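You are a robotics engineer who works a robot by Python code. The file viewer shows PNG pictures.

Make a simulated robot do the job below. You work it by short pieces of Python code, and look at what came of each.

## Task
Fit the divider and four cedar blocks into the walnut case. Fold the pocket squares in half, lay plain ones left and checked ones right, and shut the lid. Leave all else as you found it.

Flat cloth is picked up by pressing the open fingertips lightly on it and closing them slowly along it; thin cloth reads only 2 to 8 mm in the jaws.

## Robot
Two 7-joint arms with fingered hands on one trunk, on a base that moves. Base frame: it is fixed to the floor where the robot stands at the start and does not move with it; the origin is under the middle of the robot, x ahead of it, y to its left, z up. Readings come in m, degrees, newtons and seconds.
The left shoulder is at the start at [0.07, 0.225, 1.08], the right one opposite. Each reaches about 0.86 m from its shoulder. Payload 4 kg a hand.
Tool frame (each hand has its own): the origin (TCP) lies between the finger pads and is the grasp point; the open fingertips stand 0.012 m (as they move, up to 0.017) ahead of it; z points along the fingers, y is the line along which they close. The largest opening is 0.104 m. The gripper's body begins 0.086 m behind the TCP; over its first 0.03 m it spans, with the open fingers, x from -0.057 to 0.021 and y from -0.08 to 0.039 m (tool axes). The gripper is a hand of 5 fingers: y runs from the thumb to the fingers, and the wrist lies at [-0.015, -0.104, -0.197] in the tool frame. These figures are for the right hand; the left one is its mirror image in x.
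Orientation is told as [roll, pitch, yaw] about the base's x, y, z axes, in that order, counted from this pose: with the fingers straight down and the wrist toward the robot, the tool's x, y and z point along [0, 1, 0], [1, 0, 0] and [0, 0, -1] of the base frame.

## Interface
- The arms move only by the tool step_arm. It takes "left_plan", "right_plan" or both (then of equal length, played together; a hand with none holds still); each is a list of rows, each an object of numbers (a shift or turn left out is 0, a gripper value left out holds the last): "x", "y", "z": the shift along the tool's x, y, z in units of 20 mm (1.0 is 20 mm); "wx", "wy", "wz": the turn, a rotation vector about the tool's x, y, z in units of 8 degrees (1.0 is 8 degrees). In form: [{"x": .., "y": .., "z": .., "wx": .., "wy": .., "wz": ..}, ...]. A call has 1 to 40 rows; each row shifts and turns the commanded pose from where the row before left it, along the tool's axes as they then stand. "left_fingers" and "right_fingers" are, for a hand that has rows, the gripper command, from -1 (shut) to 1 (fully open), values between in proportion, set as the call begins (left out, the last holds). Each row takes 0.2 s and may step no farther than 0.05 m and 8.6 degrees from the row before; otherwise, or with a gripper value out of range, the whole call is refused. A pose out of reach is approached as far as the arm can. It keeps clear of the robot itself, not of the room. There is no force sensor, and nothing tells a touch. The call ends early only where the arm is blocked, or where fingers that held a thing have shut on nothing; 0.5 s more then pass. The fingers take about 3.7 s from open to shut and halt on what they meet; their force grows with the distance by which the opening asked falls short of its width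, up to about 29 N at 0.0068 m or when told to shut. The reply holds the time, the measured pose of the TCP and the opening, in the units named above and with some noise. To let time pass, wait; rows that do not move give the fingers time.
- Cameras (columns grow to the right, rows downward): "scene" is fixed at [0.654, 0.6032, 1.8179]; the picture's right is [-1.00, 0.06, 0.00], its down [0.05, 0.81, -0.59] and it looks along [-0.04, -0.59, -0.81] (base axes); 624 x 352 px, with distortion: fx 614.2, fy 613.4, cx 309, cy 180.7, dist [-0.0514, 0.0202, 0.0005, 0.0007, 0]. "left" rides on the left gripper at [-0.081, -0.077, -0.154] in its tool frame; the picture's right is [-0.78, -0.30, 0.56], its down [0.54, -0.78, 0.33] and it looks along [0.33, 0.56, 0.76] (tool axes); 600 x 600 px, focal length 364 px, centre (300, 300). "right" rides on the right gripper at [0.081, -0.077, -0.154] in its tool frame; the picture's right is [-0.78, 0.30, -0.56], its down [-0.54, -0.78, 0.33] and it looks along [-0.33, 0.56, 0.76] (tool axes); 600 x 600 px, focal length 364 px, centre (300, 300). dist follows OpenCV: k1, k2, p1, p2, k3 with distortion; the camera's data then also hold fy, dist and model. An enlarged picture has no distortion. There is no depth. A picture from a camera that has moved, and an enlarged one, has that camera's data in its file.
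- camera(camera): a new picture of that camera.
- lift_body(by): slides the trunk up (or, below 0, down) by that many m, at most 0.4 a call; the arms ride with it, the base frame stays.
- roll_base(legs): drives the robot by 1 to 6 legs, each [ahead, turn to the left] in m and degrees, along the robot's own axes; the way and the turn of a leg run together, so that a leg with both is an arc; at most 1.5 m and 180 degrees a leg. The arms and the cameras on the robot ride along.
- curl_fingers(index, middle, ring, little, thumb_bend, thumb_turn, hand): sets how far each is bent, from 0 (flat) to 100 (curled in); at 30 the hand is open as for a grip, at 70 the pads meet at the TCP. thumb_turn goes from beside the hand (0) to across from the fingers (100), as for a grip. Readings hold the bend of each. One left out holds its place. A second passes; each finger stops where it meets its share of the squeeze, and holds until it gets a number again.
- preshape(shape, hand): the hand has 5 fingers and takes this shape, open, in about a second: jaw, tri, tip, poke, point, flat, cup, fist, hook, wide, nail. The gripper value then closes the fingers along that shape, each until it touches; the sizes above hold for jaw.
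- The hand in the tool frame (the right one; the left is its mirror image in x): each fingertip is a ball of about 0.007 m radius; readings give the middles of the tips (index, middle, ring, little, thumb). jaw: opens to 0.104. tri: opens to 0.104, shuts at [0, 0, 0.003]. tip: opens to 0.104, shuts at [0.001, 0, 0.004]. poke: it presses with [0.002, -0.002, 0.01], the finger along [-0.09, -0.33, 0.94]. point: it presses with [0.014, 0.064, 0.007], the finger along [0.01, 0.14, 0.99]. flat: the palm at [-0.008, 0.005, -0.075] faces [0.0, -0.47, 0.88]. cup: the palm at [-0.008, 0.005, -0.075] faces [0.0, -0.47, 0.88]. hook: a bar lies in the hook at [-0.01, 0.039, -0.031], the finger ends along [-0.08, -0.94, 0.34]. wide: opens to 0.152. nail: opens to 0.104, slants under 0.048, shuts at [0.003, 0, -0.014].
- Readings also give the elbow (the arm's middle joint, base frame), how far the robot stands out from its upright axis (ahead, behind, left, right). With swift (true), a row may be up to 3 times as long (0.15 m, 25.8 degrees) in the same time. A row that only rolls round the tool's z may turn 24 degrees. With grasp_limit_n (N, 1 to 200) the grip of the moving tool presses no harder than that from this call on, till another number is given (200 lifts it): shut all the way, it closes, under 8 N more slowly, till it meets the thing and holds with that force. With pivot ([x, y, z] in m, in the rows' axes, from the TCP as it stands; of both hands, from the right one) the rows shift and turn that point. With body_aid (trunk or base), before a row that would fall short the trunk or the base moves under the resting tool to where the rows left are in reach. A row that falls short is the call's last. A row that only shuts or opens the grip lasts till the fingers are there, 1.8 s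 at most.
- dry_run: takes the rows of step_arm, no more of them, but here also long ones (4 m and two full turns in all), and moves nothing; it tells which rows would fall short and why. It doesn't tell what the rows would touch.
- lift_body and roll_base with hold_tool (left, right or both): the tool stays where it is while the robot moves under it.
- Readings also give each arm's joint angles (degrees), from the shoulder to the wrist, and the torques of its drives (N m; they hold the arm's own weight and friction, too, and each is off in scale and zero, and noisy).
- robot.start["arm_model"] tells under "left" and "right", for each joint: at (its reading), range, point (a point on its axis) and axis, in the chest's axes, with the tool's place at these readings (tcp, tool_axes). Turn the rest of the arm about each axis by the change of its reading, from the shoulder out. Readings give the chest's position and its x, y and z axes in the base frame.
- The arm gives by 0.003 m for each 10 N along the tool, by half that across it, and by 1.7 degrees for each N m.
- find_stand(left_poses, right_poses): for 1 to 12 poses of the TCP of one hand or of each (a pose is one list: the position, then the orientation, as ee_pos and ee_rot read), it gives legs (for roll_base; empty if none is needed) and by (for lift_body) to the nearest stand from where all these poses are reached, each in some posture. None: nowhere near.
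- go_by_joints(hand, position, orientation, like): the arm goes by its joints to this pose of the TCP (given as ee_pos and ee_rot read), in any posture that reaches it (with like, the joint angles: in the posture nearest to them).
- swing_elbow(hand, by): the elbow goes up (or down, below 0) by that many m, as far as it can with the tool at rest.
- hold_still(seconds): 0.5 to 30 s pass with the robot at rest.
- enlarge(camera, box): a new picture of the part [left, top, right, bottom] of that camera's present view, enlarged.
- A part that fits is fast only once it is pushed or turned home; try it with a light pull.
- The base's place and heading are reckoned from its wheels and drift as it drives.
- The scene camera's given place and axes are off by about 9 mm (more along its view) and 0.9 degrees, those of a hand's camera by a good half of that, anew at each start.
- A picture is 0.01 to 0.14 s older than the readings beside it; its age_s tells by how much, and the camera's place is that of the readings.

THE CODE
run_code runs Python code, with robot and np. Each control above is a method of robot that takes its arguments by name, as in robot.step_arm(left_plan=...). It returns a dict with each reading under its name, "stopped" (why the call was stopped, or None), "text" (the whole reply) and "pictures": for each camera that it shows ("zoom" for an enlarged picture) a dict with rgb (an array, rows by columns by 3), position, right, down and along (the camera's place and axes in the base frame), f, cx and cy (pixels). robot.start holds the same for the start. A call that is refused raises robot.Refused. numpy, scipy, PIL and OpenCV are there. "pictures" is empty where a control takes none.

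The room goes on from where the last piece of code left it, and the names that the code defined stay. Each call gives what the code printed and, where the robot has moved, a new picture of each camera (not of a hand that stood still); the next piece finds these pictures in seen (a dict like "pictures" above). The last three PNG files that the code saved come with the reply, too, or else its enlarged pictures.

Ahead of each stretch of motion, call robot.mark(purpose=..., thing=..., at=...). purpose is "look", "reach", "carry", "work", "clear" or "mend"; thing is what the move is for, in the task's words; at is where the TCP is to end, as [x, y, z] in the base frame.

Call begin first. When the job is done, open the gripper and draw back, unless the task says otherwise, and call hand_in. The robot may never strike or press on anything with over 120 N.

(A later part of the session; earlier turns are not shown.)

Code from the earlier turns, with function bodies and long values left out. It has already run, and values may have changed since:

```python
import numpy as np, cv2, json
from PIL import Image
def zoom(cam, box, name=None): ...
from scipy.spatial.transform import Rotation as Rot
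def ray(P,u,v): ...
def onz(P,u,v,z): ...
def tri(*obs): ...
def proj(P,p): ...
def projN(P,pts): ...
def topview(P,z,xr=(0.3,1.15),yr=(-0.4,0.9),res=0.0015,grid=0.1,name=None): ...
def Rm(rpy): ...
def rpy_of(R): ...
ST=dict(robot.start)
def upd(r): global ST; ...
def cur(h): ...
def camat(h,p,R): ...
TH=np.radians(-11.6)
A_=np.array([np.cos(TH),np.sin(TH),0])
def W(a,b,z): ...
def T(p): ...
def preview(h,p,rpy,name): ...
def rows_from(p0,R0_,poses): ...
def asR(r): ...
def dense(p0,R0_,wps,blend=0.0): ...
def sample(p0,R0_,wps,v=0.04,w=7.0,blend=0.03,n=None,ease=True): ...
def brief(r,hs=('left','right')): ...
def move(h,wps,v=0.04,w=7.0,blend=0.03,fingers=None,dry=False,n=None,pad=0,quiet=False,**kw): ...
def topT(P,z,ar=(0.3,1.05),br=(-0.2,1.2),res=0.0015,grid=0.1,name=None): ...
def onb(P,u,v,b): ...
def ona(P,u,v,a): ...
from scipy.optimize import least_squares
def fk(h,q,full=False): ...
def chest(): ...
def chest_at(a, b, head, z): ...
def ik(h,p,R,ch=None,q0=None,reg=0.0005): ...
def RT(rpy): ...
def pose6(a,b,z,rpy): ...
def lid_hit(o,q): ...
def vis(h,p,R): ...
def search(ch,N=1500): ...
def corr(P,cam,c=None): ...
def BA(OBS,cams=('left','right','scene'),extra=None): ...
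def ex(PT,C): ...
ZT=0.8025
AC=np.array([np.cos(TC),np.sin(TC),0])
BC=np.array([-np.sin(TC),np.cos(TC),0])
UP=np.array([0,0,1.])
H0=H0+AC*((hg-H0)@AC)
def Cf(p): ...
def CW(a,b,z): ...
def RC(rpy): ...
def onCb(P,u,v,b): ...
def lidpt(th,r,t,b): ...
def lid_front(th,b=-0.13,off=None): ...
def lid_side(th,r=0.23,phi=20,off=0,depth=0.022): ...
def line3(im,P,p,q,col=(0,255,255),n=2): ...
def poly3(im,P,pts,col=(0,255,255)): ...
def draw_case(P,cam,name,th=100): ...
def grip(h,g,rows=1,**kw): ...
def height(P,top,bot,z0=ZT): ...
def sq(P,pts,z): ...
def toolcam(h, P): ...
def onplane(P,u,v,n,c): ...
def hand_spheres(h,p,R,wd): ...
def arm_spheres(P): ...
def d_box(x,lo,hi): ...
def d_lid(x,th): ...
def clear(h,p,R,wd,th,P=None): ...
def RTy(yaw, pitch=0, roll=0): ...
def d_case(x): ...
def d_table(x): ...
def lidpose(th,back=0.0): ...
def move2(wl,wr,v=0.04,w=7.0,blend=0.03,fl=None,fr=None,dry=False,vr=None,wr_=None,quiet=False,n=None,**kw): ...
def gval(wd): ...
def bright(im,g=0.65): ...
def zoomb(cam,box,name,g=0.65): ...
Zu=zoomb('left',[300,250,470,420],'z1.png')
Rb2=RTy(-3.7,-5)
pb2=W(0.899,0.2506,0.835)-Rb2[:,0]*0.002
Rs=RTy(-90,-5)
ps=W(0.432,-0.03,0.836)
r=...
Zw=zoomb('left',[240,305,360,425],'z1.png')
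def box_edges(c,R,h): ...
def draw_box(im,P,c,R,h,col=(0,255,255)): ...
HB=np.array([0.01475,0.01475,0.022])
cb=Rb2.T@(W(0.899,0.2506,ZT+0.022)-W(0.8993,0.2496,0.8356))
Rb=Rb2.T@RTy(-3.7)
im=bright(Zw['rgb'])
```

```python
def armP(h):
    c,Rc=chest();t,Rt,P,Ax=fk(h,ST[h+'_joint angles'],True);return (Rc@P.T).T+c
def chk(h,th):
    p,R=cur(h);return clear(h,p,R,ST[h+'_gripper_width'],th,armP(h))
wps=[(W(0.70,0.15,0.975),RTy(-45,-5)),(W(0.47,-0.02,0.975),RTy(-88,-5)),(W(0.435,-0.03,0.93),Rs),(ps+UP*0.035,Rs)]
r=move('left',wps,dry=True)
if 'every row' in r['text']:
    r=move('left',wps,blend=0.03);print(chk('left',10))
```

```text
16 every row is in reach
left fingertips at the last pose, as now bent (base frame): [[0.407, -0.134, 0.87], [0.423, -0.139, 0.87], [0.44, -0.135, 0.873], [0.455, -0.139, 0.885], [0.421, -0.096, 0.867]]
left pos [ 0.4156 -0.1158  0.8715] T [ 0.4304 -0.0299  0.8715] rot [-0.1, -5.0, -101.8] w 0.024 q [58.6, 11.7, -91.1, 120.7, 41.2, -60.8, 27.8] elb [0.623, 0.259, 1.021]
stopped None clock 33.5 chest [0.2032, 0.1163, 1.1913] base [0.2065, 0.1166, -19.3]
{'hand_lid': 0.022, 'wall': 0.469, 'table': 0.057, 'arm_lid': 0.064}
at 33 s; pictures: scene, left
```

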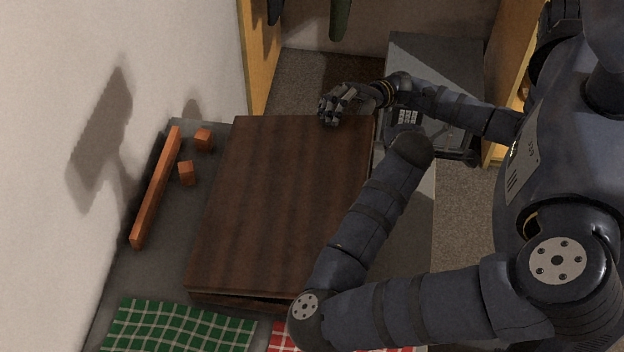

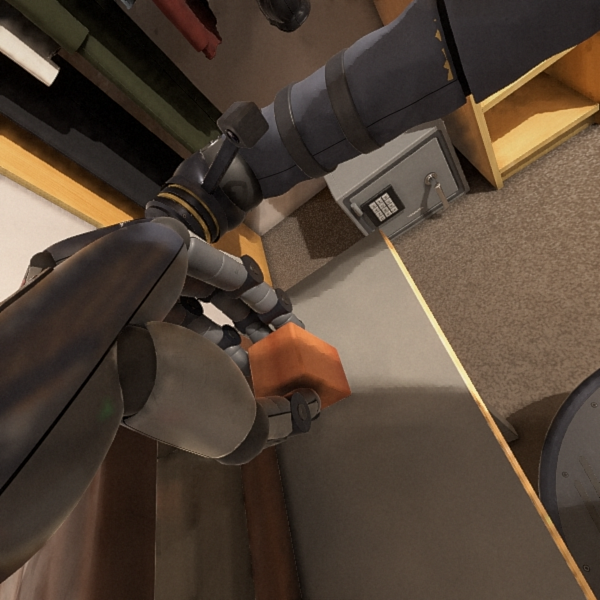

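```python
DIV=dict(c=W(0.9255,0.048,ZT+0.022),R=RTy(-1.0),h=np.array([0.141,0.0076,0.022]))
def d_obj(x,o): 
    l=o['R'].T@(x-o['c']);return d_box(l,-o['h'],o['h'])
BL3=dict(c=W(0.8738,0.010,ZT+0.022),R=RTy(21.4),h=HB);BL4=dict(c=W(0.860,-0.0785,ZT+0.022),R=RTy(-8),h=HB)
def evalg(o,yaw,pitch,roll,z,wd,others,dx=0.002):
    R=RTy(yaw,pitch,roll);p=o['c'].copy();p[2]=z
    # keep the pads' middle over the block's middle
    m=R@np.array([dx,0,0.004]);p[:2]-=m[:2]
    q,e,P=ik('left',p,R,None,[62,10,-70,60,35,-55,50 if yaw>-40 else -30])
    hs=hand_spheres('left',p,R,wd)
    c=clear('left',p,R,wd,10,P);c['obj']=round(min(d_obj(s,x)-r for s,r in hs for x in others),4);c['e']=round(e,4);c['q4']=round(q[3]);return p,R,c
for yaw,pitch,roll in[(-68.6,-5,15),(-68.6,-5,25),(-68.6,0,20),(21.4,0,-20),(21.4,-5,-15),(21.4,-10,-10)]:
    for z in(0.837,0.841): print(yaw,pitch,roll,z,evalg(BL3,yaw,pitch,roll,z,0.042,[DIV,BL4])[2])
for yaw,pitch,roll in[(-8,0,-25),(-8,-5,-20),(-8,-5,-25),(-8,-10,-15)]:
    for z in(0.837,0.841): print(yaw,pitch,roll,z,evalg(BL4,yaw,pitch,roll,z,0.042,[DIV])[2])
```

```text
-68.6 -5 15 0.837 {'hand_lid': 0.028, 'wall': 0.035, 'table': 0.022, 'arm_lid': 0.07, 'obj': np.float64(0.0039), 'e': 0.0, 'q4': 46}
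-68.6 -5 15 0.841 {'hand_lid': 0.03, 'wall': 0.035, 'table': 0.026, 'arm_lid': 0.072, 'obj': np.float64(0.0047), 'e': 0.0, 'q4': 47}
-68.6 -5 25 0.837 {'hand_lid': 0.019, 'wall': 0.041, 'table': 0.022, 'arm_lid': 0.06, 'obj': np.float64(0.0069), 'e': 0.0, 'q4': 55}
-68.6 -5 25 0.841 {'hand_lid': 0.021, 'wall': 0.041, 'table': 0.026, 'arm_lid': 0.062, 'obj': np.float64(0.0087), 'e': 0.0, 'q4': 55}
-68.6 0 20 0.837 {'hand_lid': 0.027, 'wall': 0.037, 'table': 0.022, 'arm_lid': 0.074, 'obj': np.float64(0.0044), 'e': 0.0001, 'q4': 46}
-68.6 0 20 0.841 {'hand_lid': 0.029, 'wall': 0.037, 'table': 0.026, 'arm_lid': 0.076, 'obj': np.float64(0.0051), 'e': 0.0001, 'q4': 47}
21.4 0 -20 0.837 {'hand_lid': 0.019, 'wall': 0.037, 'table': 0.018, 'arm_lid': 0.064, 'obj': np.float64(-0.0004), 'e': 0.0, 'q4': 50}
21.4 0 -20 0.841 {'hand_lid': 0.022, 'wall': 0.037, 'table': 0.022, 'arm_lid': 0.065, 'obj': np.float64(0.0009), 'e': 0.0, 'q4': 50}
21.4 -5 -15 0.837 {'hand_lid': 0.016, 'wall': 0.039, 'table': 0.022, 'arm_lid': 0.069, 'obj': np.float64(0.0012), 'e': 0.0, 'q4': 47}
21.4 -5 -15 0.841 {'hand_lid': 0.018, 'wall': 0.039, 'table': 0.026, 'arm_lid': 0.07, 'obj': np.float64(0.0025), 'e': 0.0, 'q4': 48}
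21.4 -10 -10 0.837 {'hand_lid': 0.012, 'wall': 0.041, 'table': 0.02, 'arm_lid': 0.074, 'obj': np.float64(0.0034), 'e': 0.0001, 'q4': 43}
21.4 -10 -10 0.841 {'hand_lid': 0.015, 'wall': 0.041, 'table': 0.024, 'arm_lid': 0.075, 'obj': np.float64(0.0056), 'e': 0.0001, 'q4': 44}
-8 0 -25 0.837 {'hand_lid': 0.014, 'wall': 0.036, 'table': 0.016, 'arm_lid': 0.085, 'obj': np.float64(0.0021), 'e': 0.0001, 'q4': 32}
-8 0 -25 0.841 {'hand_lid': 0.015, 'wall': 0.036, 'table': 0.02, 'arm_lid': 0.086, 'obj': np.float64(0.0025), 'e': 0.0001, 'q4': 33}
-8 -5 -20 0.837 {'hand_lid': 0.009, 'wall': 0.04, 'table': 0.02, 'arm_lid': 0.079, 'obj': np.float64(0.0035), 'e': 0.0002, 'q4': 37}
-8 -5 -20 0.841 {'hand_lid': 0.012, 'wall': 0.04, 'table': 0.024, 'arm_lid': 0.08, 'obj': np.float64(0.0036), 'e': 0.0001, 'q4': 38}
-8 -5 -25 0.837 {'hand_lid': 0.009, 'wall': 0.039, 'table': 0.018, 'arm_lid': 0.07, 'obj': np.float64(0.0032), 'e': 0.0001, 'q4': 39}
-8 -5 -25 0.841 {'hand_lid': 0.011, 'wall': 0.039, 'table': 0.022, 'arm_lid': 0.071, 'obj': np.float64(0.0032), 'e': 0.0001, 'q4': 40}
-8 -10 -15 0.837 {'hand_lid': 0.004, 'wall': 0.044, 'table': 0.02, 'arm_lid': 0.075, 'obj': np.float64(0.0056), 'e': 0.0001, 'q4': 39}
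-8 -10 -15 0.841 {'hand_lid': 0.007, 'wall': 0.044, 'table': 0.024, 'arm_lid': 0.076, 'obj': np.float64(0.007), 'e': 0.0001, 'q4': 40}
at 33 s; pictures: none, as the robot has not moved
```

```python
ps=W(0.432,-0.03,0.8352)
r=move('left',[(ps,Rs)],v=0.014);print(chk('left',10))
robot.mark(purpose='clear',thing='cedar block',at=[float(x) for x in ps+UP*0.1])
r=grip('left',gval(0.043));print(r['left_gripper_width'])
p3,R3,c=evalg(BL3,-68.6,-8,12,0.838,0.042,[DIV,BL4]);print(c)
Rs3=RTy(-100,-8,12);ps3=W(0.432,0.045,0.838)
wps=[(ps+UP*0.05,Rs),(W(0.45,-0.025,0.955),Rs),(W(0.7,0.0,0.96),RTy(-75,-8,8)),(p3+UP*0.06-A_*0.008,R3)]
r=move('left',wps+[(p3,R3),(p3+UP*0.06,R3),(W(0.7,0.0,0.975),RTy(-75,-8,10)),(W(0.47,0.02,0.975),Rs3),(ps3+UP*0.08,Rs3),(ps3,Rs3)],dry=True)
robot.mark(purpose='reach',thing='cedar block',at=[float(x) for x in p3])
r=move('left',wps);print(chk('left',10))
```

```text
left pos [ 0.4174 -0.1163  0.836 ] T [ 0.4323 -0.03    0.836 ] rot [-0.1, -5.0, -101.3] w 0.0234 q [55.0, 12.5, -93.5, 117.4, 37.3, -57.2, 26.3] elb [0.613, 0.267, 1.003]
stopped None clock 34.8 chest [0.2031, 0.1164, 1.1913] base [0.2065, 0.1166, -19.3]
{'hand_lid': 0.018, 'wall': 0.468, 'table': 0.022, 'arm_lid': 0.042}
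0.0409
{'hand_lid': 0.029, 'wall': 0.034, 'table': 0.022, 'arm_lid': 0.069, 'obj': np.float64(0.0037), 'e': 0.0001, 'q4': 46}
31 every row is in reach
left fingertips at the last pose, as now bent (base frame): [[0.417, -0.068, 0.836], [0.433, -0.074, 0.84], [0.447, -0.079, 0.847], [0.459, -0.084, 0.862], [0.444, -0.017, 0.831]]
left pos [ 0.8473 -0.1651  0.8976] T [0.8632 0.0086 0.8976] rot [11.9, -8.1, -80.5] w 0.041 q [71.4, 8.6, -75.5, 55.9, 71.7, -42.5, -20.8] elb [0.65, 0.231, 1.09]
stopped None clock 39.8 chest [0.2032, 0.1166, 1.1908] base [0.2065, 0.1166, -19.3]
{'hand_lid': 0.052, 'wall': 0.042, 'table': 0.081, 'arm_lid': 0.137}
at 40 s; pictures: scene, left
```

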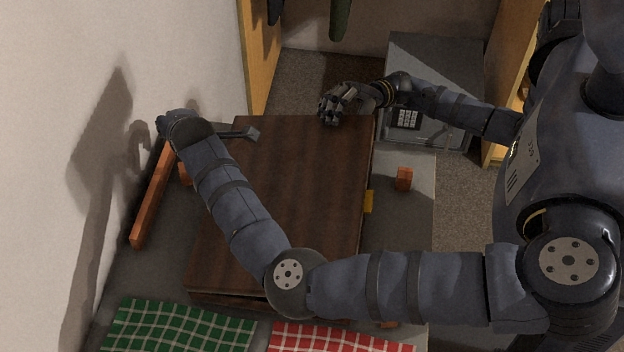

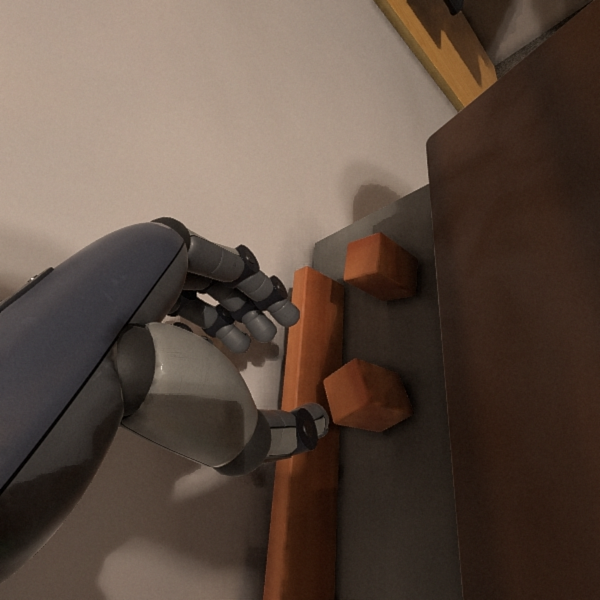

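```python
V8=dict(seen)
Zx=zoom('left',[250,215,470,435]);Px=corr(Zx,'left')
im=bright(Zx['rgb']);Image.fromarray(im).save('z1.png')
for o in(BL3,BL4): draw_box(im,Px,o['c'],o['R'],o['h'])
draw_box(im,Px,DIV['c'],DIV['R'],DIV['h'],(0,255,0))
Image.fromarray(im).save('z2.png')
```

```text
at 40 s; pictures: z1.png, z2.png
```

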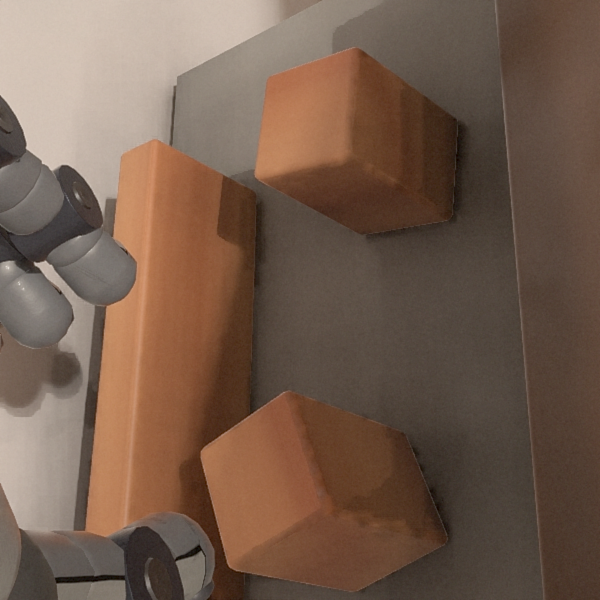

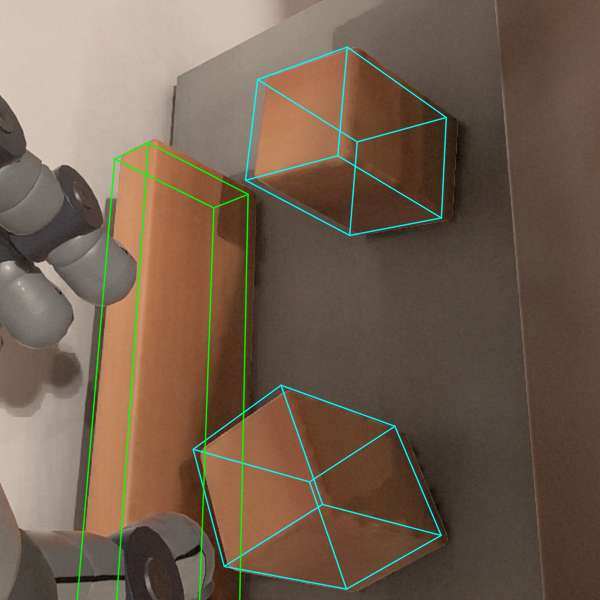

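```python
def fitblock(P,pts,o,free_z=False,shrink=0.0005):
    y0=rpy_of(Rot.from_euler('z',-TH).as_matrix()@o['R'])[2];t0=T(o['c'])
    def mk(x): return W(x[0],x[1],x[3] if free_z else t0[2]),RTy(x[2])
    def res(x):
        c,R=mk(x);V,_=box_edges(c,R,o['h']-shrink);U=np.array([proj(P,v) for v in V])
        return np.concatenate([U[np.argmin(np.linalg.norm(U-p,axis=1))]-p for p in np.array(pts,float)])
    s=least_squares(res,[t0[0],t0[1],y0]+([t0[2]] if free_z else []),x_scale=[.001,.001,1]+([.001] if free_z else []))
    c,R=mk(s.x);print('fit',s.x,'rms',np.sqrt(np.mean(s.fun**2)).round(1));return dict(c=c,R=R,h=o['h'],yaw=s.x[2])
pts3=[(289,389),(407,433),(449,544),(357,593),(229,570),(200,451)];pts4=[(358,46),(458,119),(452,222),(364,235),(254,178),(268,76)]
fitblock(Px,pts3,BL3,True);fitblock(Px,pts4,BL4,True)
BL3=fitblock(Px,pts3,BL3);BL4=fitblock(Px,pts4,BL4)
print('div',T(onz(Px,156,139,0.8465)),T(onz(Px,121,156,0.8465)),T(onz(Px,257,193,ZT)),T(onz(Px,85,529,0.8465)),T(onz(Px,244,599,ZT)),'edge',T(onz(Px,178,77,ZT)),'lid',T(onz(Px,497,0,0.862)),T(onz(Px,543,599,0.862)))
DIV['c']=W(0.9235,0.048,ZT+0.022)
p3,R3,c=evalg(BL3,BL3['yaw']-90,-8,12,0.838,0.041,[DIV,BL4]);print(c,T(p3))
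r=move('left',[(p3+UP*0.03,R3),(p3,R3)],v=0.018,blend=0.012)
r=grip('left',-1,grasp_limit_n=10);brief(r,('left',));print(r['left_fingertips'])
robot.mark(purpose='carry',thing='cedar block',at=[float(x) for x in ps3])
if r['left_gripper_width']>0.02:
    r=move('left',[(p3+UP*0.06,R3),(W(0.80,0.015,0.95),RTy(-72,-8,12))],v=0.03,blend=0.02)
    Zw=zoom('left',[240,305,360,425]);im=bright(Zw['rgb'])
    draw_box(im,toolcam('left',Zw),R3.T@(BL3['c']-p3),R3.T@BL3['R'],HB);Image.fromarray(im).save('z2.png')
```

```text
fit [ 0.8665  0.013  19.8064  0.8307] rms 1.5
fit [ 0.8523 -0.0728 -9.2752  0.8304] rms 1.6
fit [ 0.8712  0.0115 19.9104] rms 3.1
fit [ 0.8563 -0.0769 -9.1232] rms 2.8
div [ 0.9119 -0.0925  0.8465] [ 0.9275 -0.0928  0.8465] [ 0.9114 -0.0917  0.8025] [0.9316 0.0173 0.8465] [0.9159 0.0305 0.8025] edge [ 0.9506 -0.1546  0.8025] lid [ 0.7967 -0.0704  0.862 ] [0.8015 0.0401 0.862 ]
{'hand_lid': 0.028, 'wall': 0.037, 'table': 0.022, 'arm_lid': 0.068, 'obj': np.float64(0.0049), 'e': 0.0002, 'q4': 47} [0.8684 0.011  0.838 ]
left pos [ 0.8531 -0.1642  0.8385] T [0.8687 0.0107 0.8385] rot [11.9, -8.1, -81.4] w 0.041 q [66.3, 5.1, -74.1, 46.7, 74.6, -37.7, -31.4] elb [0.635, 0.215, 1.063]
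stopped None clock 41.5 chest [0.2032, 0.1167, 1.1908] base [0.2065, 0.1166, -19.3]
left pos [ 0.8534 -0.1639  0.8386] T [0.8689 0.011  0.8386] rot [12.0, -8.1, -81.3] w 0.0263 q [66.3, 5.1, -74.1, 46.7, 74.6, -37.7, -31.4] elb [0.635, 0.215, 1.063]
stopped None clock 43.0 chest [0.2031, 0.1166, 1.1908] base [0.2065, 0.1166, -19.3]
[[-0.0062, 0.0212, 0.0041], [0.011, 0.0204, 0.0035], [0.0269, 0.0157, -0.0002], [0.0428, 0.0169, -0.0117], [0.0004, -0.0204, 0.003]]
left pos [ 0.7866 -0.1468  0.9498] T [0.8001 0.0144 0.9498] rot [12.0, -7.9, -83.5] w 0.0262 q [73.9, 17.1, -76.2, 78.3, 65.8, -49.6, -6.6] elb [0.662, 0.278, 1.106]
stopped None clock 45.3 chest [0.203, 0.1167, 1.1903] base [0.2065, 0.1166, -19.3]
at 45 s; pictures: scene, left, z2.png
```

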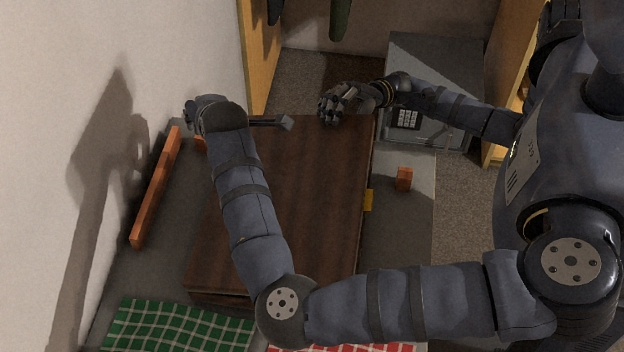

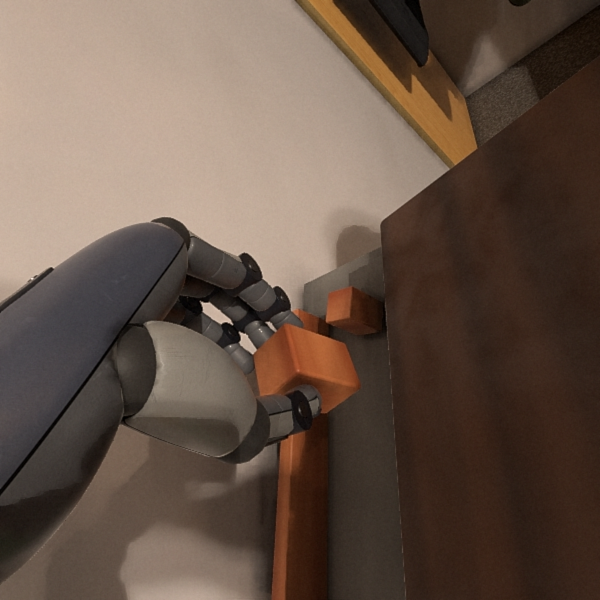

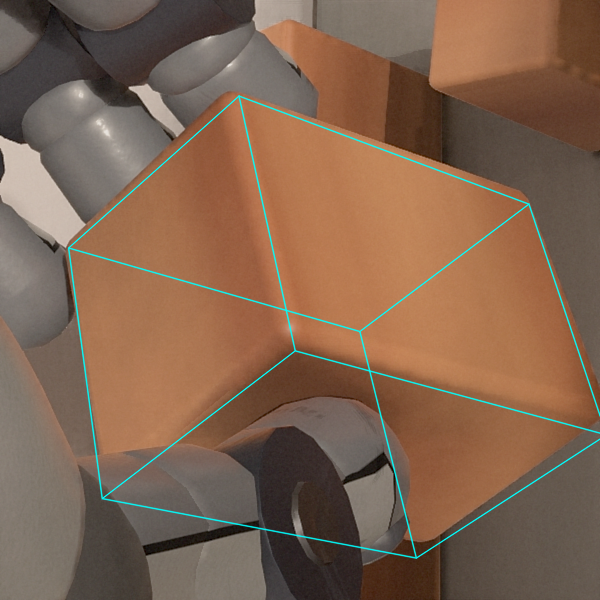

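```python
Rs3=RTy(-97,-8,12);ps3=W(0.430,0.047,0.8383)
wps=[(W(0.68,0.02,0.975),RTy(-80,-8,12)),(W(0.46,0.03,0.975),Rs3),(ps3+UP*0.08,Rs3),(ps3+UP*0.02,Rs3)]
r=move('left',wps+[(ps3,Rs3)],dry=True)
assert 'every row' in r['text']
r=move('left',wps);c=chk('left',10);print(c)
assert c['arm_lid']>0.03 and r['stopped'] is None
r=move('left',[(ps3,Rs3)],v=0.012);print(chk('left',10))
robot.mark(purpose='clear',thing='cedar block',at=[float(x) for x in ps3+UP*0.1])
r=grip('left',gval(0.043))
Image.fromarray(robot.camera(camera='left')['pictures']['left']['rgb']).save('z1.png')
p4,R4,c=evalg(BL4,BL4['yaw'],-5,-20,0.839,0.041,[DIV]);print(c,T(p4))
wps=[(ps3+UP*0.05,Rs3),(W(0.45,0.03,0.955),RTy(-92,-8,8)),(W(0.68,-0.01,0.965),RTy(-45,-6,-8)),(p4+UP*0.065,R4)]
r=move('left',wps+[(p4,R4)],dry=True)
robot.mark(purpose='reach',thing='cedar block',at=[float(x) for x in p4])
if 'every row' in r['text']:
    r=move('left',wps);print(chk('left',10))
```

```text
14 every row is in reach
left fingertips at the last pose, as now bent (base frame): [[0.42, -0.057, 0.835], [0.435, -0.062, 0.839], [0.451, -0.061, 0.845], [0.463, -0.064, 0.86], [0.438, -0.02, 0.832]]
left pos [ 0.4314 -0.038   0.8574] T [0.4302 0.0495 0.8574] rot [11.8, -7.9, -108.7] w 0.0263 q [53.4, 27.6, -95.1, 134.9, 26.3, -57.8, 19.3] elb [0.616, 0.354, 1.01]
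stopped None clock 49.1 chest [0.203, 0.1167, 1.1913] base [0.2065, 0.1166, -19.3]
{'hand_lid': 0.032, 'wall': 0.484, 'table': 0.042, 'arm_lid': 0.074}
left pos [ 0.4313 -0.0408  0.8389] T [0.4307 0.0468 0.8389] rot [12.4, -7.7, -108.8] w 0.0259 q [51.3, 27.4, -96.3, 132.6, 23.4, -56.1, 18.5] elb [0.609, 0.355, 1.001]
stopped None clock 50.2 chest [0.203, 0.1167, 1.1913] base [0.2065, 0.1166, -19.3]
{'hand_lid': 0.036, 'wall': 0.484, 'table': 0.024, 'arm_lid': 0.063}
{'hand_lid': 0.009, 'wall': 0.043, 'table': 0.022, 'arm_lid': 0.077, 'obj': np.float64(0.005), 'e': 0.0001, 'q4': 39} [ 0.8558 -0.0774  0.839 ]
18 every row is in reach
left fingertips at the last pose, as now bent (base frame): [[0.846, -0.265, 0.839], [0.852, -0.25, 0.833], [0.859, -0.235, 0.831], [0.866, -0.218, 0.837], [0.795, -0.239, 0.833]]
left pos [ 0.8225 -0.2478  0.9037] T [ 0.8555 -0.0774  0.9037] rot [-20.3, -5.1, -20.7] w 0.0418 q [69.8, -5.3, -73.5, 48.7, 37.6, -49.8, 65.1] elb [0.619, 0.157, 1.084]
stopped None clock 55.6 chest [0.203, 0.1167, 1.1914] base [0.2065, 0.1166, -19.3]
{'hand_lid': 0.039, 'wall': 0.043, 'table': 0.087, 'arm_lid': 0.115}
at 56 s; pictures: scene, left, z1.png
```

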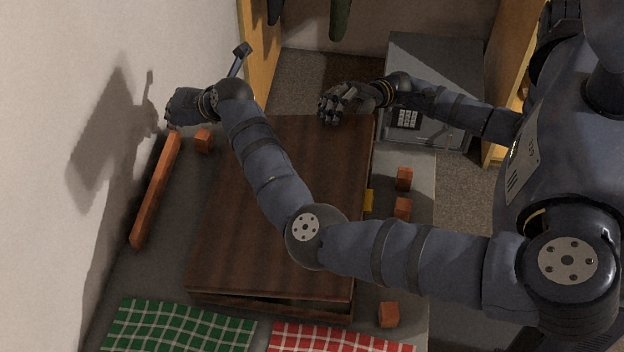

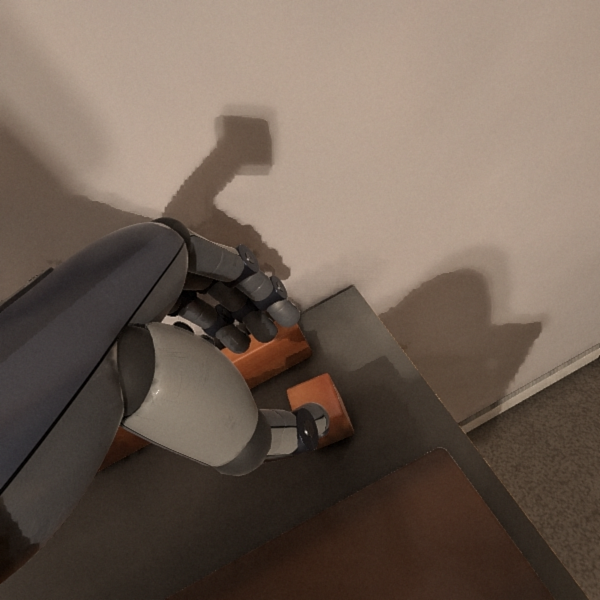

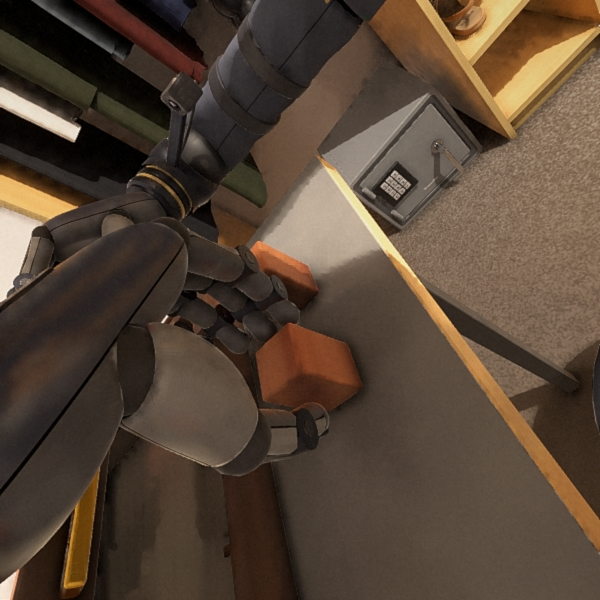

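```python
Zx=zoom('left',[240,290,420,470]);Px=corr(Zx,'left')
im=bright(Zx['rgb']);draw_box(im,Px,BL4['c'],BL4['R'],HB);draw_box(im,Px,DIV['c'],DIV['R'],DIV['h'],(0,255,0));Image.fromarray(im).save('z2.png')
def d_tab(x,th):
    t=np.radians(th);e=-AC*np.cos(t)+UP*np.sin(t);n=AC*np.sin(t)+UP*np.cos(t);d=x-H0
    return d_box(np.array([d@e,d@BC,d@n]),[0.29,-0.055,0.005],[0.315,0.01,0.02])
for pitch,roll in[(-5,-20),(-6,-12),(-7,-6)]:
    p4,R4,c=evalg(BL4,BL4['yaw'],pitch,roll,0.839,0.041,[DIV]);print(pitch,roll,c)
    for a,b,yaw in[(0.415,0.125,-90),(0.415,0.125,-110),(0.415,0.14,-110)]:
        R=RTy(yaw,pitch,roll);p=W(a,b,0.839);hs=hand_spheres('left',p,R,0.042)
        q,e,P=ik('left',p,R,None,[51,27,-96,132,23,-56,18])
        print('   ',a,b,yaw,clear('left',p,R,0.042,10,P),round(min(d_tab(s,10)-r for s,r in hs),3),round(q[3]),round(e,4))
```

```text
-5 -20 {'hand_lid': 0.009, 'wall': 0.043, 'table': 0.022, 'arm_lid': 0.077, 'obj': np.float64(0.005), 'e': 0.0001, 'q4': 39}
    0.415 0.125 -90 {'hand_lid': 0.009, 'wall': 0.419, 'table': 0.022, 'arm_lid': 0.055} -0.003 129 0.0002
    0.415 0.125 -110 {'hand_lid': 0.002, 'wall': 0.383, 'table': 0.022, 'arm_lid': 0.054} -0.006 120 0.0
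    0.415 0.14 -110 {'hand_lid': 0.002, 'wall': 0.383, 'table': 0.022, 'arm_lid': 0.054} 0.003 122 0.0
-6 -12 {'hand_lid': 0.009, 'wall': 0.045, 'table': 0.024, 'arm_lid': 0.09, 'obj': np.float64(0.0064), 'e': 0.0001, 'q4': 35}
    0.415 0.125 -90 {'hand_lid': 0.025, 'wall': 0.444, 'table': 0.024, 'arm_lid': 0.07} 0.009 134 0.0
    0.415 0.125 -110 {'hand_lid': 0.016, 'wall': 0.406, 'table': 0.024, 'arm_lid': 0.06} 0.008 126 0.0
    0.415 0.14 -110 {'hand_lid': 0.016, 'wall': 0.406, 'table': 0.024, 'arm_lid': 0.06} 0.017 127 0.0001
-7 -6 {'hand_lid': 0.008, 'wall': 0.047, 'table': 0.023, 'arm_lid': 0.098, 'obj': np.float64(0.0084), 'e': 0.0002, 'q4': 30}
    0.415 0.125 -90 {'hand_lid': 0.035, 'wall': 0.464, 'table': 0.023, 'arm_lid': 0.079} 0.018 137 0.0
    0.415 0.125 -110 {'hand_lid': 0.026, 'wall': 0.423, 'table': 0.023, 'arm_lid': 0.065} 0.019 130 0.0
    0.415 0.14 -110 {'hand_lid': 0.027, 'wall': 0.423, 'table': 0.023, 'arm_lid': 0.065} 0.026 131 0.0001
at 56 s; pictures: z2.png
```

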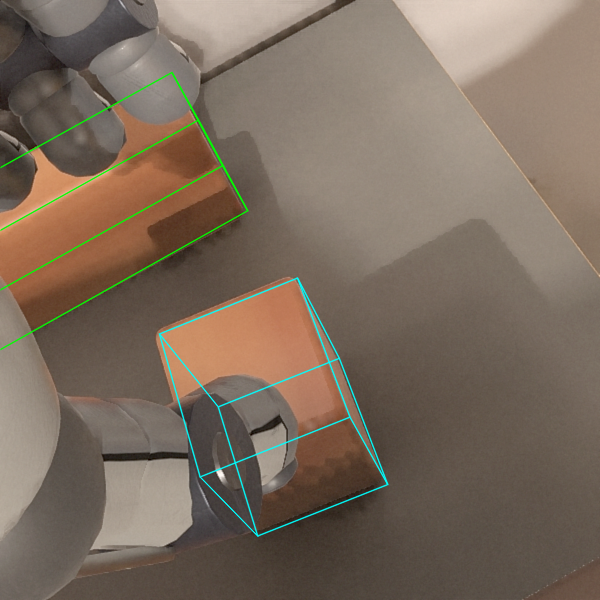

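```python
BL4['c']=BL4['c']+W(0.0007,0.0007,0)
p4,R4,c=evalg(BL4,BL4['yaw'],-6,-10,0.838,0.041,[DIV]);print(c)
Rs4=RTy(-100,-6,-10);ps4=W(0.42,0.135,0.838)
wps=[(W(0.68,0.0,0.975),RTy(-50,-6,-10)),(W(0.47,0.06,0.98),RTy(-95,-6,-10)),(W(0.42,0.11,0.94),Rs4),(ps4+UP*0.02,Rs4)]
r=move('left',[(p4+UP*0.03,R4),(p4,R4),(p4+UP*0.06,R4)]+wps+[(ps4,Rs4)],dry=True)
assert 'every row' in r['text']
r=move('left',[(p4+UP*0.03,R4),(p4,R4)],v=0.018,blend=0.012)
r=grip('left',-1,grasp_limit_n=10);brief(r,('left',));print(r['left_fingertips'])
robot.mark(purpose='carry',thing='cedar block',at=[float(x) for x in ps4])
if r['left_gripper_width']>0.02:
    r=move('left',[(p4+UP*0.06,R4),(W(0.80,-0.05,0.95),RTy(-20,-6,-10))],v=0.03,blend=0.02)
    Zw=zoom('left',[240,305,360,425]);im=bright(Zw['rgb'])
    draw_box(im,toolcam('left',Zw),R4.T@(BL4['c']-p4),R4.T@BL4['R'],HB);Image.fromarray(im).save('z2.png')
```

```text
{'hand_lid': 0.009, 'wall': 0.045, 'table': 0.023, 'arm_lid': 0.093, 'obj': np.float64(0.0058), 'e': 0.0001, 'q4': 32}
21 every row is in reach
left fingertips at the last pose, as now bent (base frame): [[0.422, 0.024, 0.839], [0.437, 0.018, 0.836], [0.452, 0.011, 0.837], [0.467, 0.004, 0.847], [0.448, 0.075, 0.833]]
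left pos [ 0.8236 -0.2479  0.8375] T [ 0.8566 -0.0772  0.8375] rot [-10.0, -5.9, -20.9] w 0.0418 q [70.4, -14.3, -87.0, 32.4, 39.3, -45.2, 66.1] elb [0.591, 0.113, 1.086]
stopped None clock 57.1 chest [0.203, 0.1167, 1.1904] base [0.2065, 0.1166, -19.3]
left pos [ 0.8235 -0.248   0.8376] T [ 0.8565 -0.0773  0.8376] rot [-10.0, -5.9, -20.9] w 0.0264 q [70.4, -14.3, -87.0, 32.4, 39.2, -45.2, 66.2] elb [0.591, 0.113, 1.086]
stopped None clock 58.6 chest [0.203, 0.1166, 1.1904] base [0.2065, 0.1166, -19.3]
[[-0.006, 0.0207, 0.003], [0.011, 0.0208, 0.0046], [0.0269, 0.0151, -0.0002], [0.0426, 0.0169, -0.0111], [0.0008, -0.0207, 0.0017]]
left pos [ 0.7728 -0.21    0.9496] T [ 0.7992 -0.0503  0.9496] rot [-10.0, -5.7, -31.4] w 0.0254 q [78.2, 4.2, -83.4, 71.5, 44.5, -60.9, 65.4] elb [0.651, 0.203, 1.126]
stopped None clock 60.9 chest [0.203, 0.1167, 1.1911] base [0.2065, 0.1166, -19.3]
at 61 s; pictures: scene, left, z2.png
```

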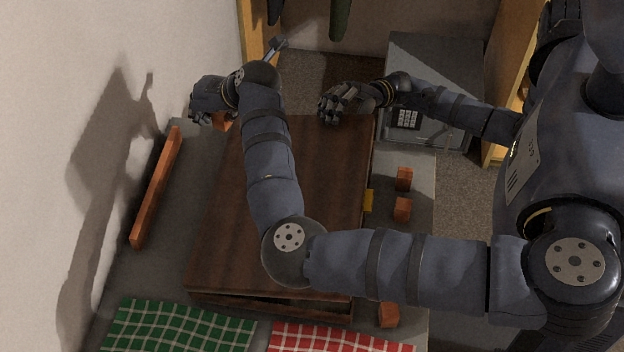

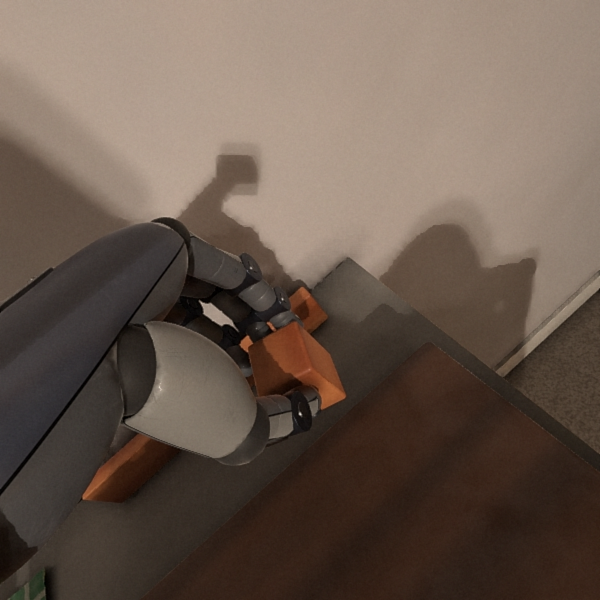

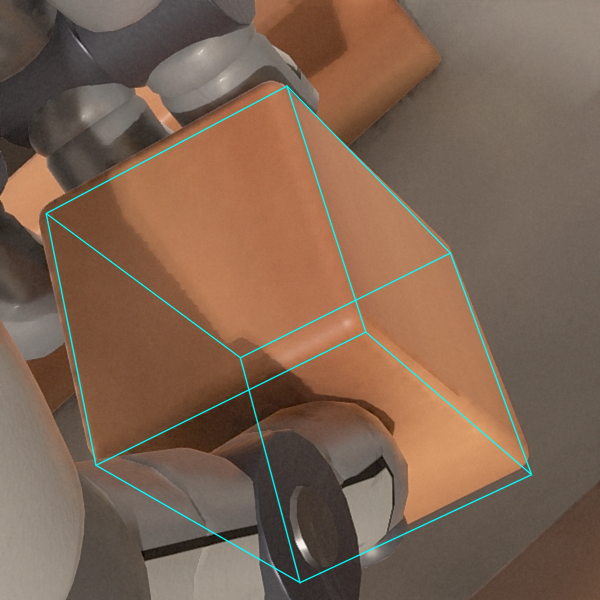

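```python
r=move('left',wps);c=chk('left',10);print(c)
assert c['arm_lid']>0.03 and r['stopped'] is None
ps4=W(0.42,0.135,0.8372)
r=move('left',[(ps4,Rs4)],v=0.012);print(chk('left',10))
robot.mark(purpose='clear',thing='cedar block',at=[float(x) for x in ps4+UP*0.1])
r=grip('left',gval(0.043))
Rd=RTy(-1,-25);pd=W(0.922,0.046,0.837)
wps=[(ps4+UP*0.05,Rs4),(W(0.43,0.11,0.945),Rs4),(W(0.50,0.07,0.965),RTy(-85,-8,-8)),(W(0.75,0.05,0.955),RTy(-25,-18,0)),(W(0.905,0.046,0.885),Rd)]
r=move('left',wps+[(pd,Rd)],dry=True)
robot.mark(purpose='reach',thing='divider',at=[float(x) for x in pd])
if 'every row' in r['text']:
    r=move('left',wps[:2],v=0.035,blend=0.02)
    r=move('left',wps[2:],fingers=gval(0.027));print(chk('left',10),r['left_fingertips'])
```

```text
left pos [0.4388 0.0475 0.8559] T [0.4203 0.1348 0.8559] rot [-9.7, -6.1, -111.4] w 0.0257 q [63.5, 44.5, -98.3, 133.4, 69.7, -41.4, -3.3] elb [0.625, 0.438, 1.077]
stopped None clock 65.0 chest [0.203, 0.1168, 1.191] base [0.2065, 0.1166, -19.3]
{'hand_lid': 0.031, 'wall': 0.426, 'table': 0.041, 'arm_lid': 0.082}
left pos [0.4386 0.0483 0.8382] T [0.4199 0.1355 0.8382] rot [-9.9, -5.6, -111.9] w 0.0257 q [61.9, 43.9, -99.6, 131.2, 68.9, -40.5, -5.3] elb [0.622, 0.436, 1.07]
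stopped None clock 66.1 chest [0.203, 0.1168, 1.191] base [0.2065, 0.1166, -19.3]
{'hand_lid': 0.02, 'wall': 0.425, 'table': 0.024, 'arm_lid': 0.065}
21 every row is in reach
left fingertips at the last pose, as now bent (base frame): [[0.937, -0.151, 0.842], [0.941, -0.135, 0.842], [0.944, -0.119, 0.846], [0.944, -0.103, 0.857], [0.888, -0.133, 0.819]]
left pos [0.4436 0.022  0.9444] T [0.4301 0.1107 0.9444] rot [-10.3, -6.3, -111.4] w 0.0403 q [74.7, 40.2, -90.4, 136.2, 82.3, -47.5, 3.6] elb [0.65, 0.409, 1.121]
stopped None clock 69.2 chest [0.203, 0.1168, 1.1913] base [0.2065, 0.1166, -19.3]
left pos [ 0.8961 -0.1376  0.8849] T [0.9055 0.0454 0.8849] rot [-0.1, -25.1, -12.7] w 0.0271 q [65.6, 3.9, -80.7, 60.8, 3.7, -63.2, 81.8] elb [0.63, 0.209, 1.057]
stopped None clock 73.9 chest [0.203, 0.1167, 1.1907] base [0.2065, 0.1166, -19.3]
{'hand_lid': 0.053, 'wall': 0.013, 'table': 0.064, 'arm_lid': 0.093} [[-0.0065, 0.0214, 0.0036], [0.0116, 0.0203, 0.0055], [0.0267, 0.0212, 0.0002], [0.0427, 0.0226, -0.0114], [-0.0001, -0.0219, 0.0026]]
at 74 s; pictures: scene, left
```

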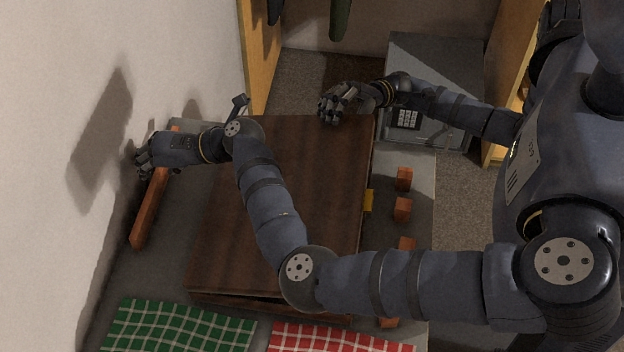

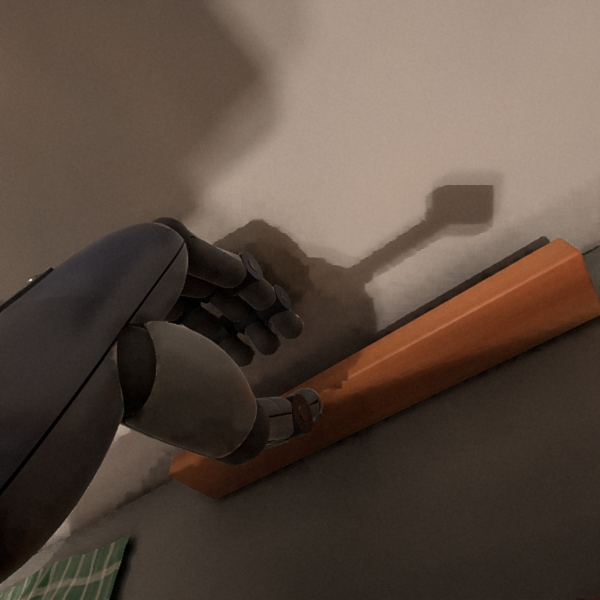

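```python
V9=dict(seen)
Zy=zoomb('scene',[105,130,209,188],'z1.png')
Zz=zoomb('left',[480,220,600,340],'z2.png')
Zaa=zoomb('left',[140,410,260,530],'z3.png')
Py=corr(Zy,'scene');p,R=cur('left')
print([np.round(proj(Py,p+R@np.array(t))) for t in ST['left_fingertips']])
```

```text
[array([276., 185.]), array([261., 233.]), array([247., 260.]), array([235., 281.]), array([399., 248.])]
at 74 s; pictures: z1.png, z2.png, z3.png
```

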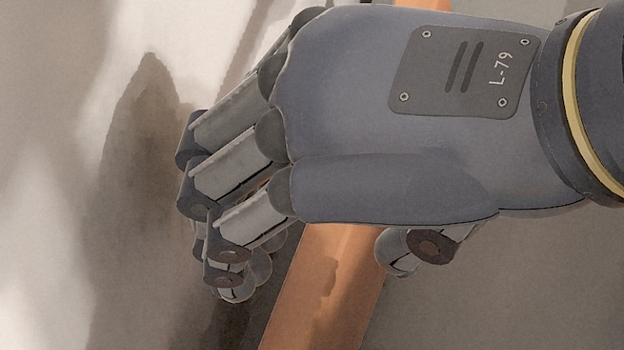

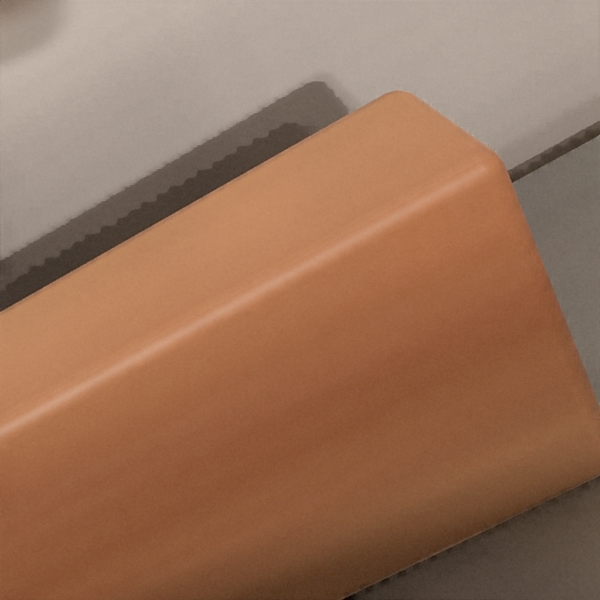

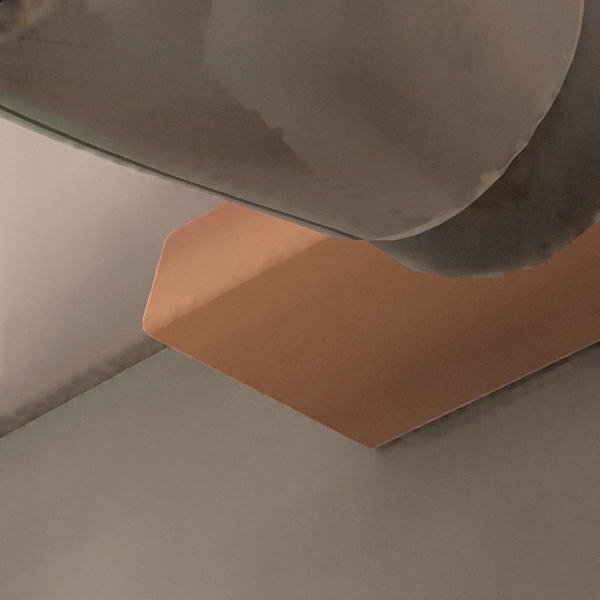

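```python
print('mid PIP',T(onb(Py,175,158,0.058)),'ring PIP',T(onb(Py,177,205,0.075)),'ring DIP',T(onb(Py,193,250,0.078)),'little DIP',T(onb(Py,203,272,0.093)))
Pz=corr(Zz,'left');Pa=corr(Zaa,'left')
for nm,P,u,v,z in[('RB',Pz,399,87,.8465),('RF',Pz,500,158,.8465),('RFb',Pz,599,476,ZT),('LB',Pa,167,234,.8465),('LF',Pa,140,330,.8465),('LFb',Pa,373,449,ZT),('edgeR',Pz,599,133,ZT),('edgeL',Pa,0,437,ZT),('wallR',Pz,599,121,ZT)]:
    print(nm,T(onz(P,u,v,z)))
x,e=tri((Pa,373,449),(corr(Zu,'left'),476,261));print(T(x),e)
x,e=tri((Pa,140,330),(corr(Zu,'left'),393,165));print(T(x),e)
```

```text
mid PIP [0.9459 0.058  0.9254] ring PIP [0.9403 0.075  0.9239] ring DIP [0.9386 0.078  0.905 ] little DIP [0.9284 0.093  0.9151]
RB [ 0.9263 -0.0943  0.8465]
RF [ 0.9113 -0.0937  0.8465]
RFb [ 0.9108 -0.0912  0.8025]
LB [0.9369 0.1903 0.8465]
LF [0.9218 0.1906 0.8465]
LFb [0.9208 0.1884 0.8025]
edgeR [ 0.952  -0.1203  0.8025]
edgeL [0.9644 0.3004 0.8025]
wallR [ 0.9536 -0.1215  0.8025]
[0.9203 0.1878 0.803 ] [0.0001188477132659936, 0.0001188477132657802]
[0.9194 0.1878 0.848 ] [0.0005093232365559513, 0.0005093232365559725]
at 74 s; pictures: none, as the robot has not moved
```

```python
Rd=RTy(-1.95,-30);pd=W(0.9203,0.043,0.832)
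q,e,P=ik('left',pd,Rd);print(clear('left',pd,Rd,0.027,10,P),np.round(q))
r=move('left',[(W(0.9195,0.043,0.866),Rd),(pd,Rd)],v=0.010,w=3,blend=0.008);print(chk('left',10),r['left_fingertips'],r['left_joint torques'])
Zy=zoomb('scene',[105,140,209,198],'z1.png')
```

```text
{'hand_lid': 0.017, 'wall': 0.001, 'table': 0.01, 'arm_lid': 0.032} [ 61.  -0. -84.  49.  -7. -54.  91.]
left pos [ 0.9098 -0.1431  0.8315] T [0.92   0.0428 0.8315] rot [0.3, -30.0, -13.7] w 0.0271 q [61.0, -0.5, -83.2, 48.6, -8.0, -53.9, 90.4] elb [0.61, 0.189, 1.033]
stopped None clock 75.8 chest [0.2031, 0.1168, 1.1907] base [0.2065, 0.1166, -19.3]
{'hand_lid': 0.016, 'wall': 0.001, 'table': 0.009, 'arm_lid': 0.031} [[-0.0065, 0.0214, 0.0036], [0.0116, 0.0203, 0.0055], [0.0267, 0.0212, 0.0002], [0.0427, 0.0226, -0.0114], [-0.0001, -0.0219, 0.0026]] [20.1, -1.45, 4.38, 3.16, -1.03, 0.07, 0.02]
at 76 s; pictures: scene, left, z1.png
```

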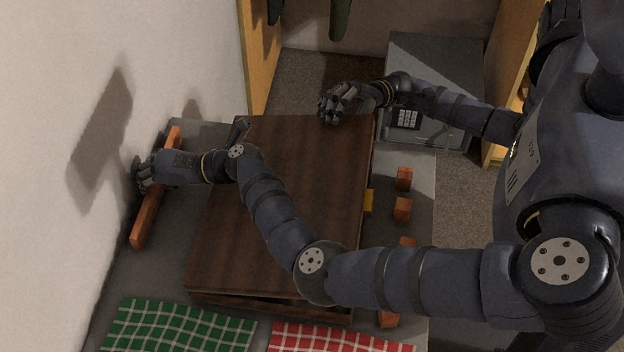

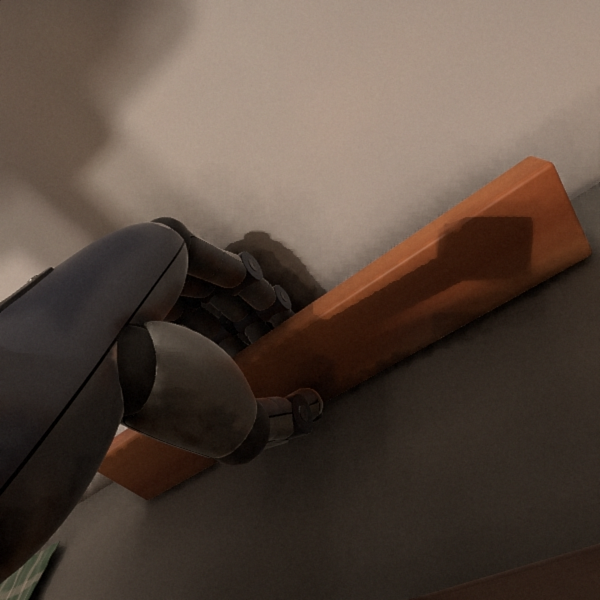

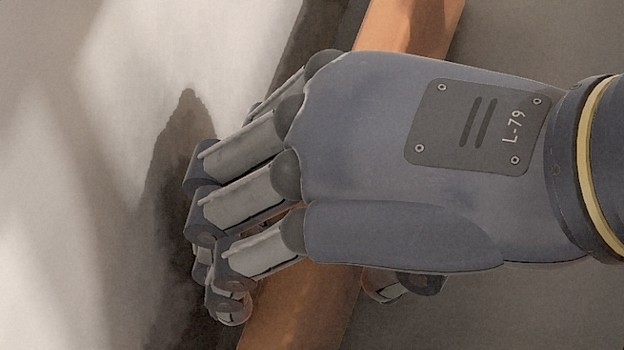

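```python
r=grip('left',-1,rows=2,grasp_limit_n=15);brief(r,('left',));print(r['left_fingertips'])
Image.fromarray(bright(robot.camera(camera='left')['pictures']['left']['rgb'])).save('z1.png')
robot.mark(purpose='carry',thing='divider',at=[float(x) for x in CW(-0.148,0,0.84)])
r=move('left',[(W(0.917,0.043,0.845),Rd),(W(0.895,0.05,0.885),Rd)],v=0.015,blend=0.01);print(r['left_fingertips'])
```

```text
left pos [ 0.9097 -0.1428  0.8314] T [0.9198 0.043  0.8314] rot [0.4, -30.0, -13.7] w 0.0106 q [61.0, -0.4, -83.2, 48.7, -8.0, -54.0, 90.4] elb [0.61, 0.189, 1.033]
stopped None clock 78.6 chest [0.2032, 0.1167, 1.1907] base [0.2065, 0.1166, -19.3]
[[-0.0066, 0.0102, 0.0032], [0.01, 0.0104, 0.0038], [0.027, 0.0134, -0.0011], [0.0416, 0.0124, -0.0129], [-0.0003, -0.0161, 0.0029]]
left pos [ 0.8872 -0.1311  0.8862] T [0.8954 0.05   0.8862] rot [-0.2, -30.1, -13.4] w 0.0106 q [63.5, 6.7, -82.1, 66.7, -3.6, -64.8, 86.3] elb [0.63, 0.226, 1.047]
stopped None clock 80.3 chest [0.2031, 0.1167, 1.1913] base [0.2065, 0.1166, -19.3]
[[-0.0066, 0.0102, 0.0032], [0.01, 0.0104, 0.0038], [0.027, 0.0134, -0.0011], [0.0433, 0.0125, -0.013], [0.0004, -0.0163, 0.0036]]
at 80 s; pictures: scene, left, z1.png
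```

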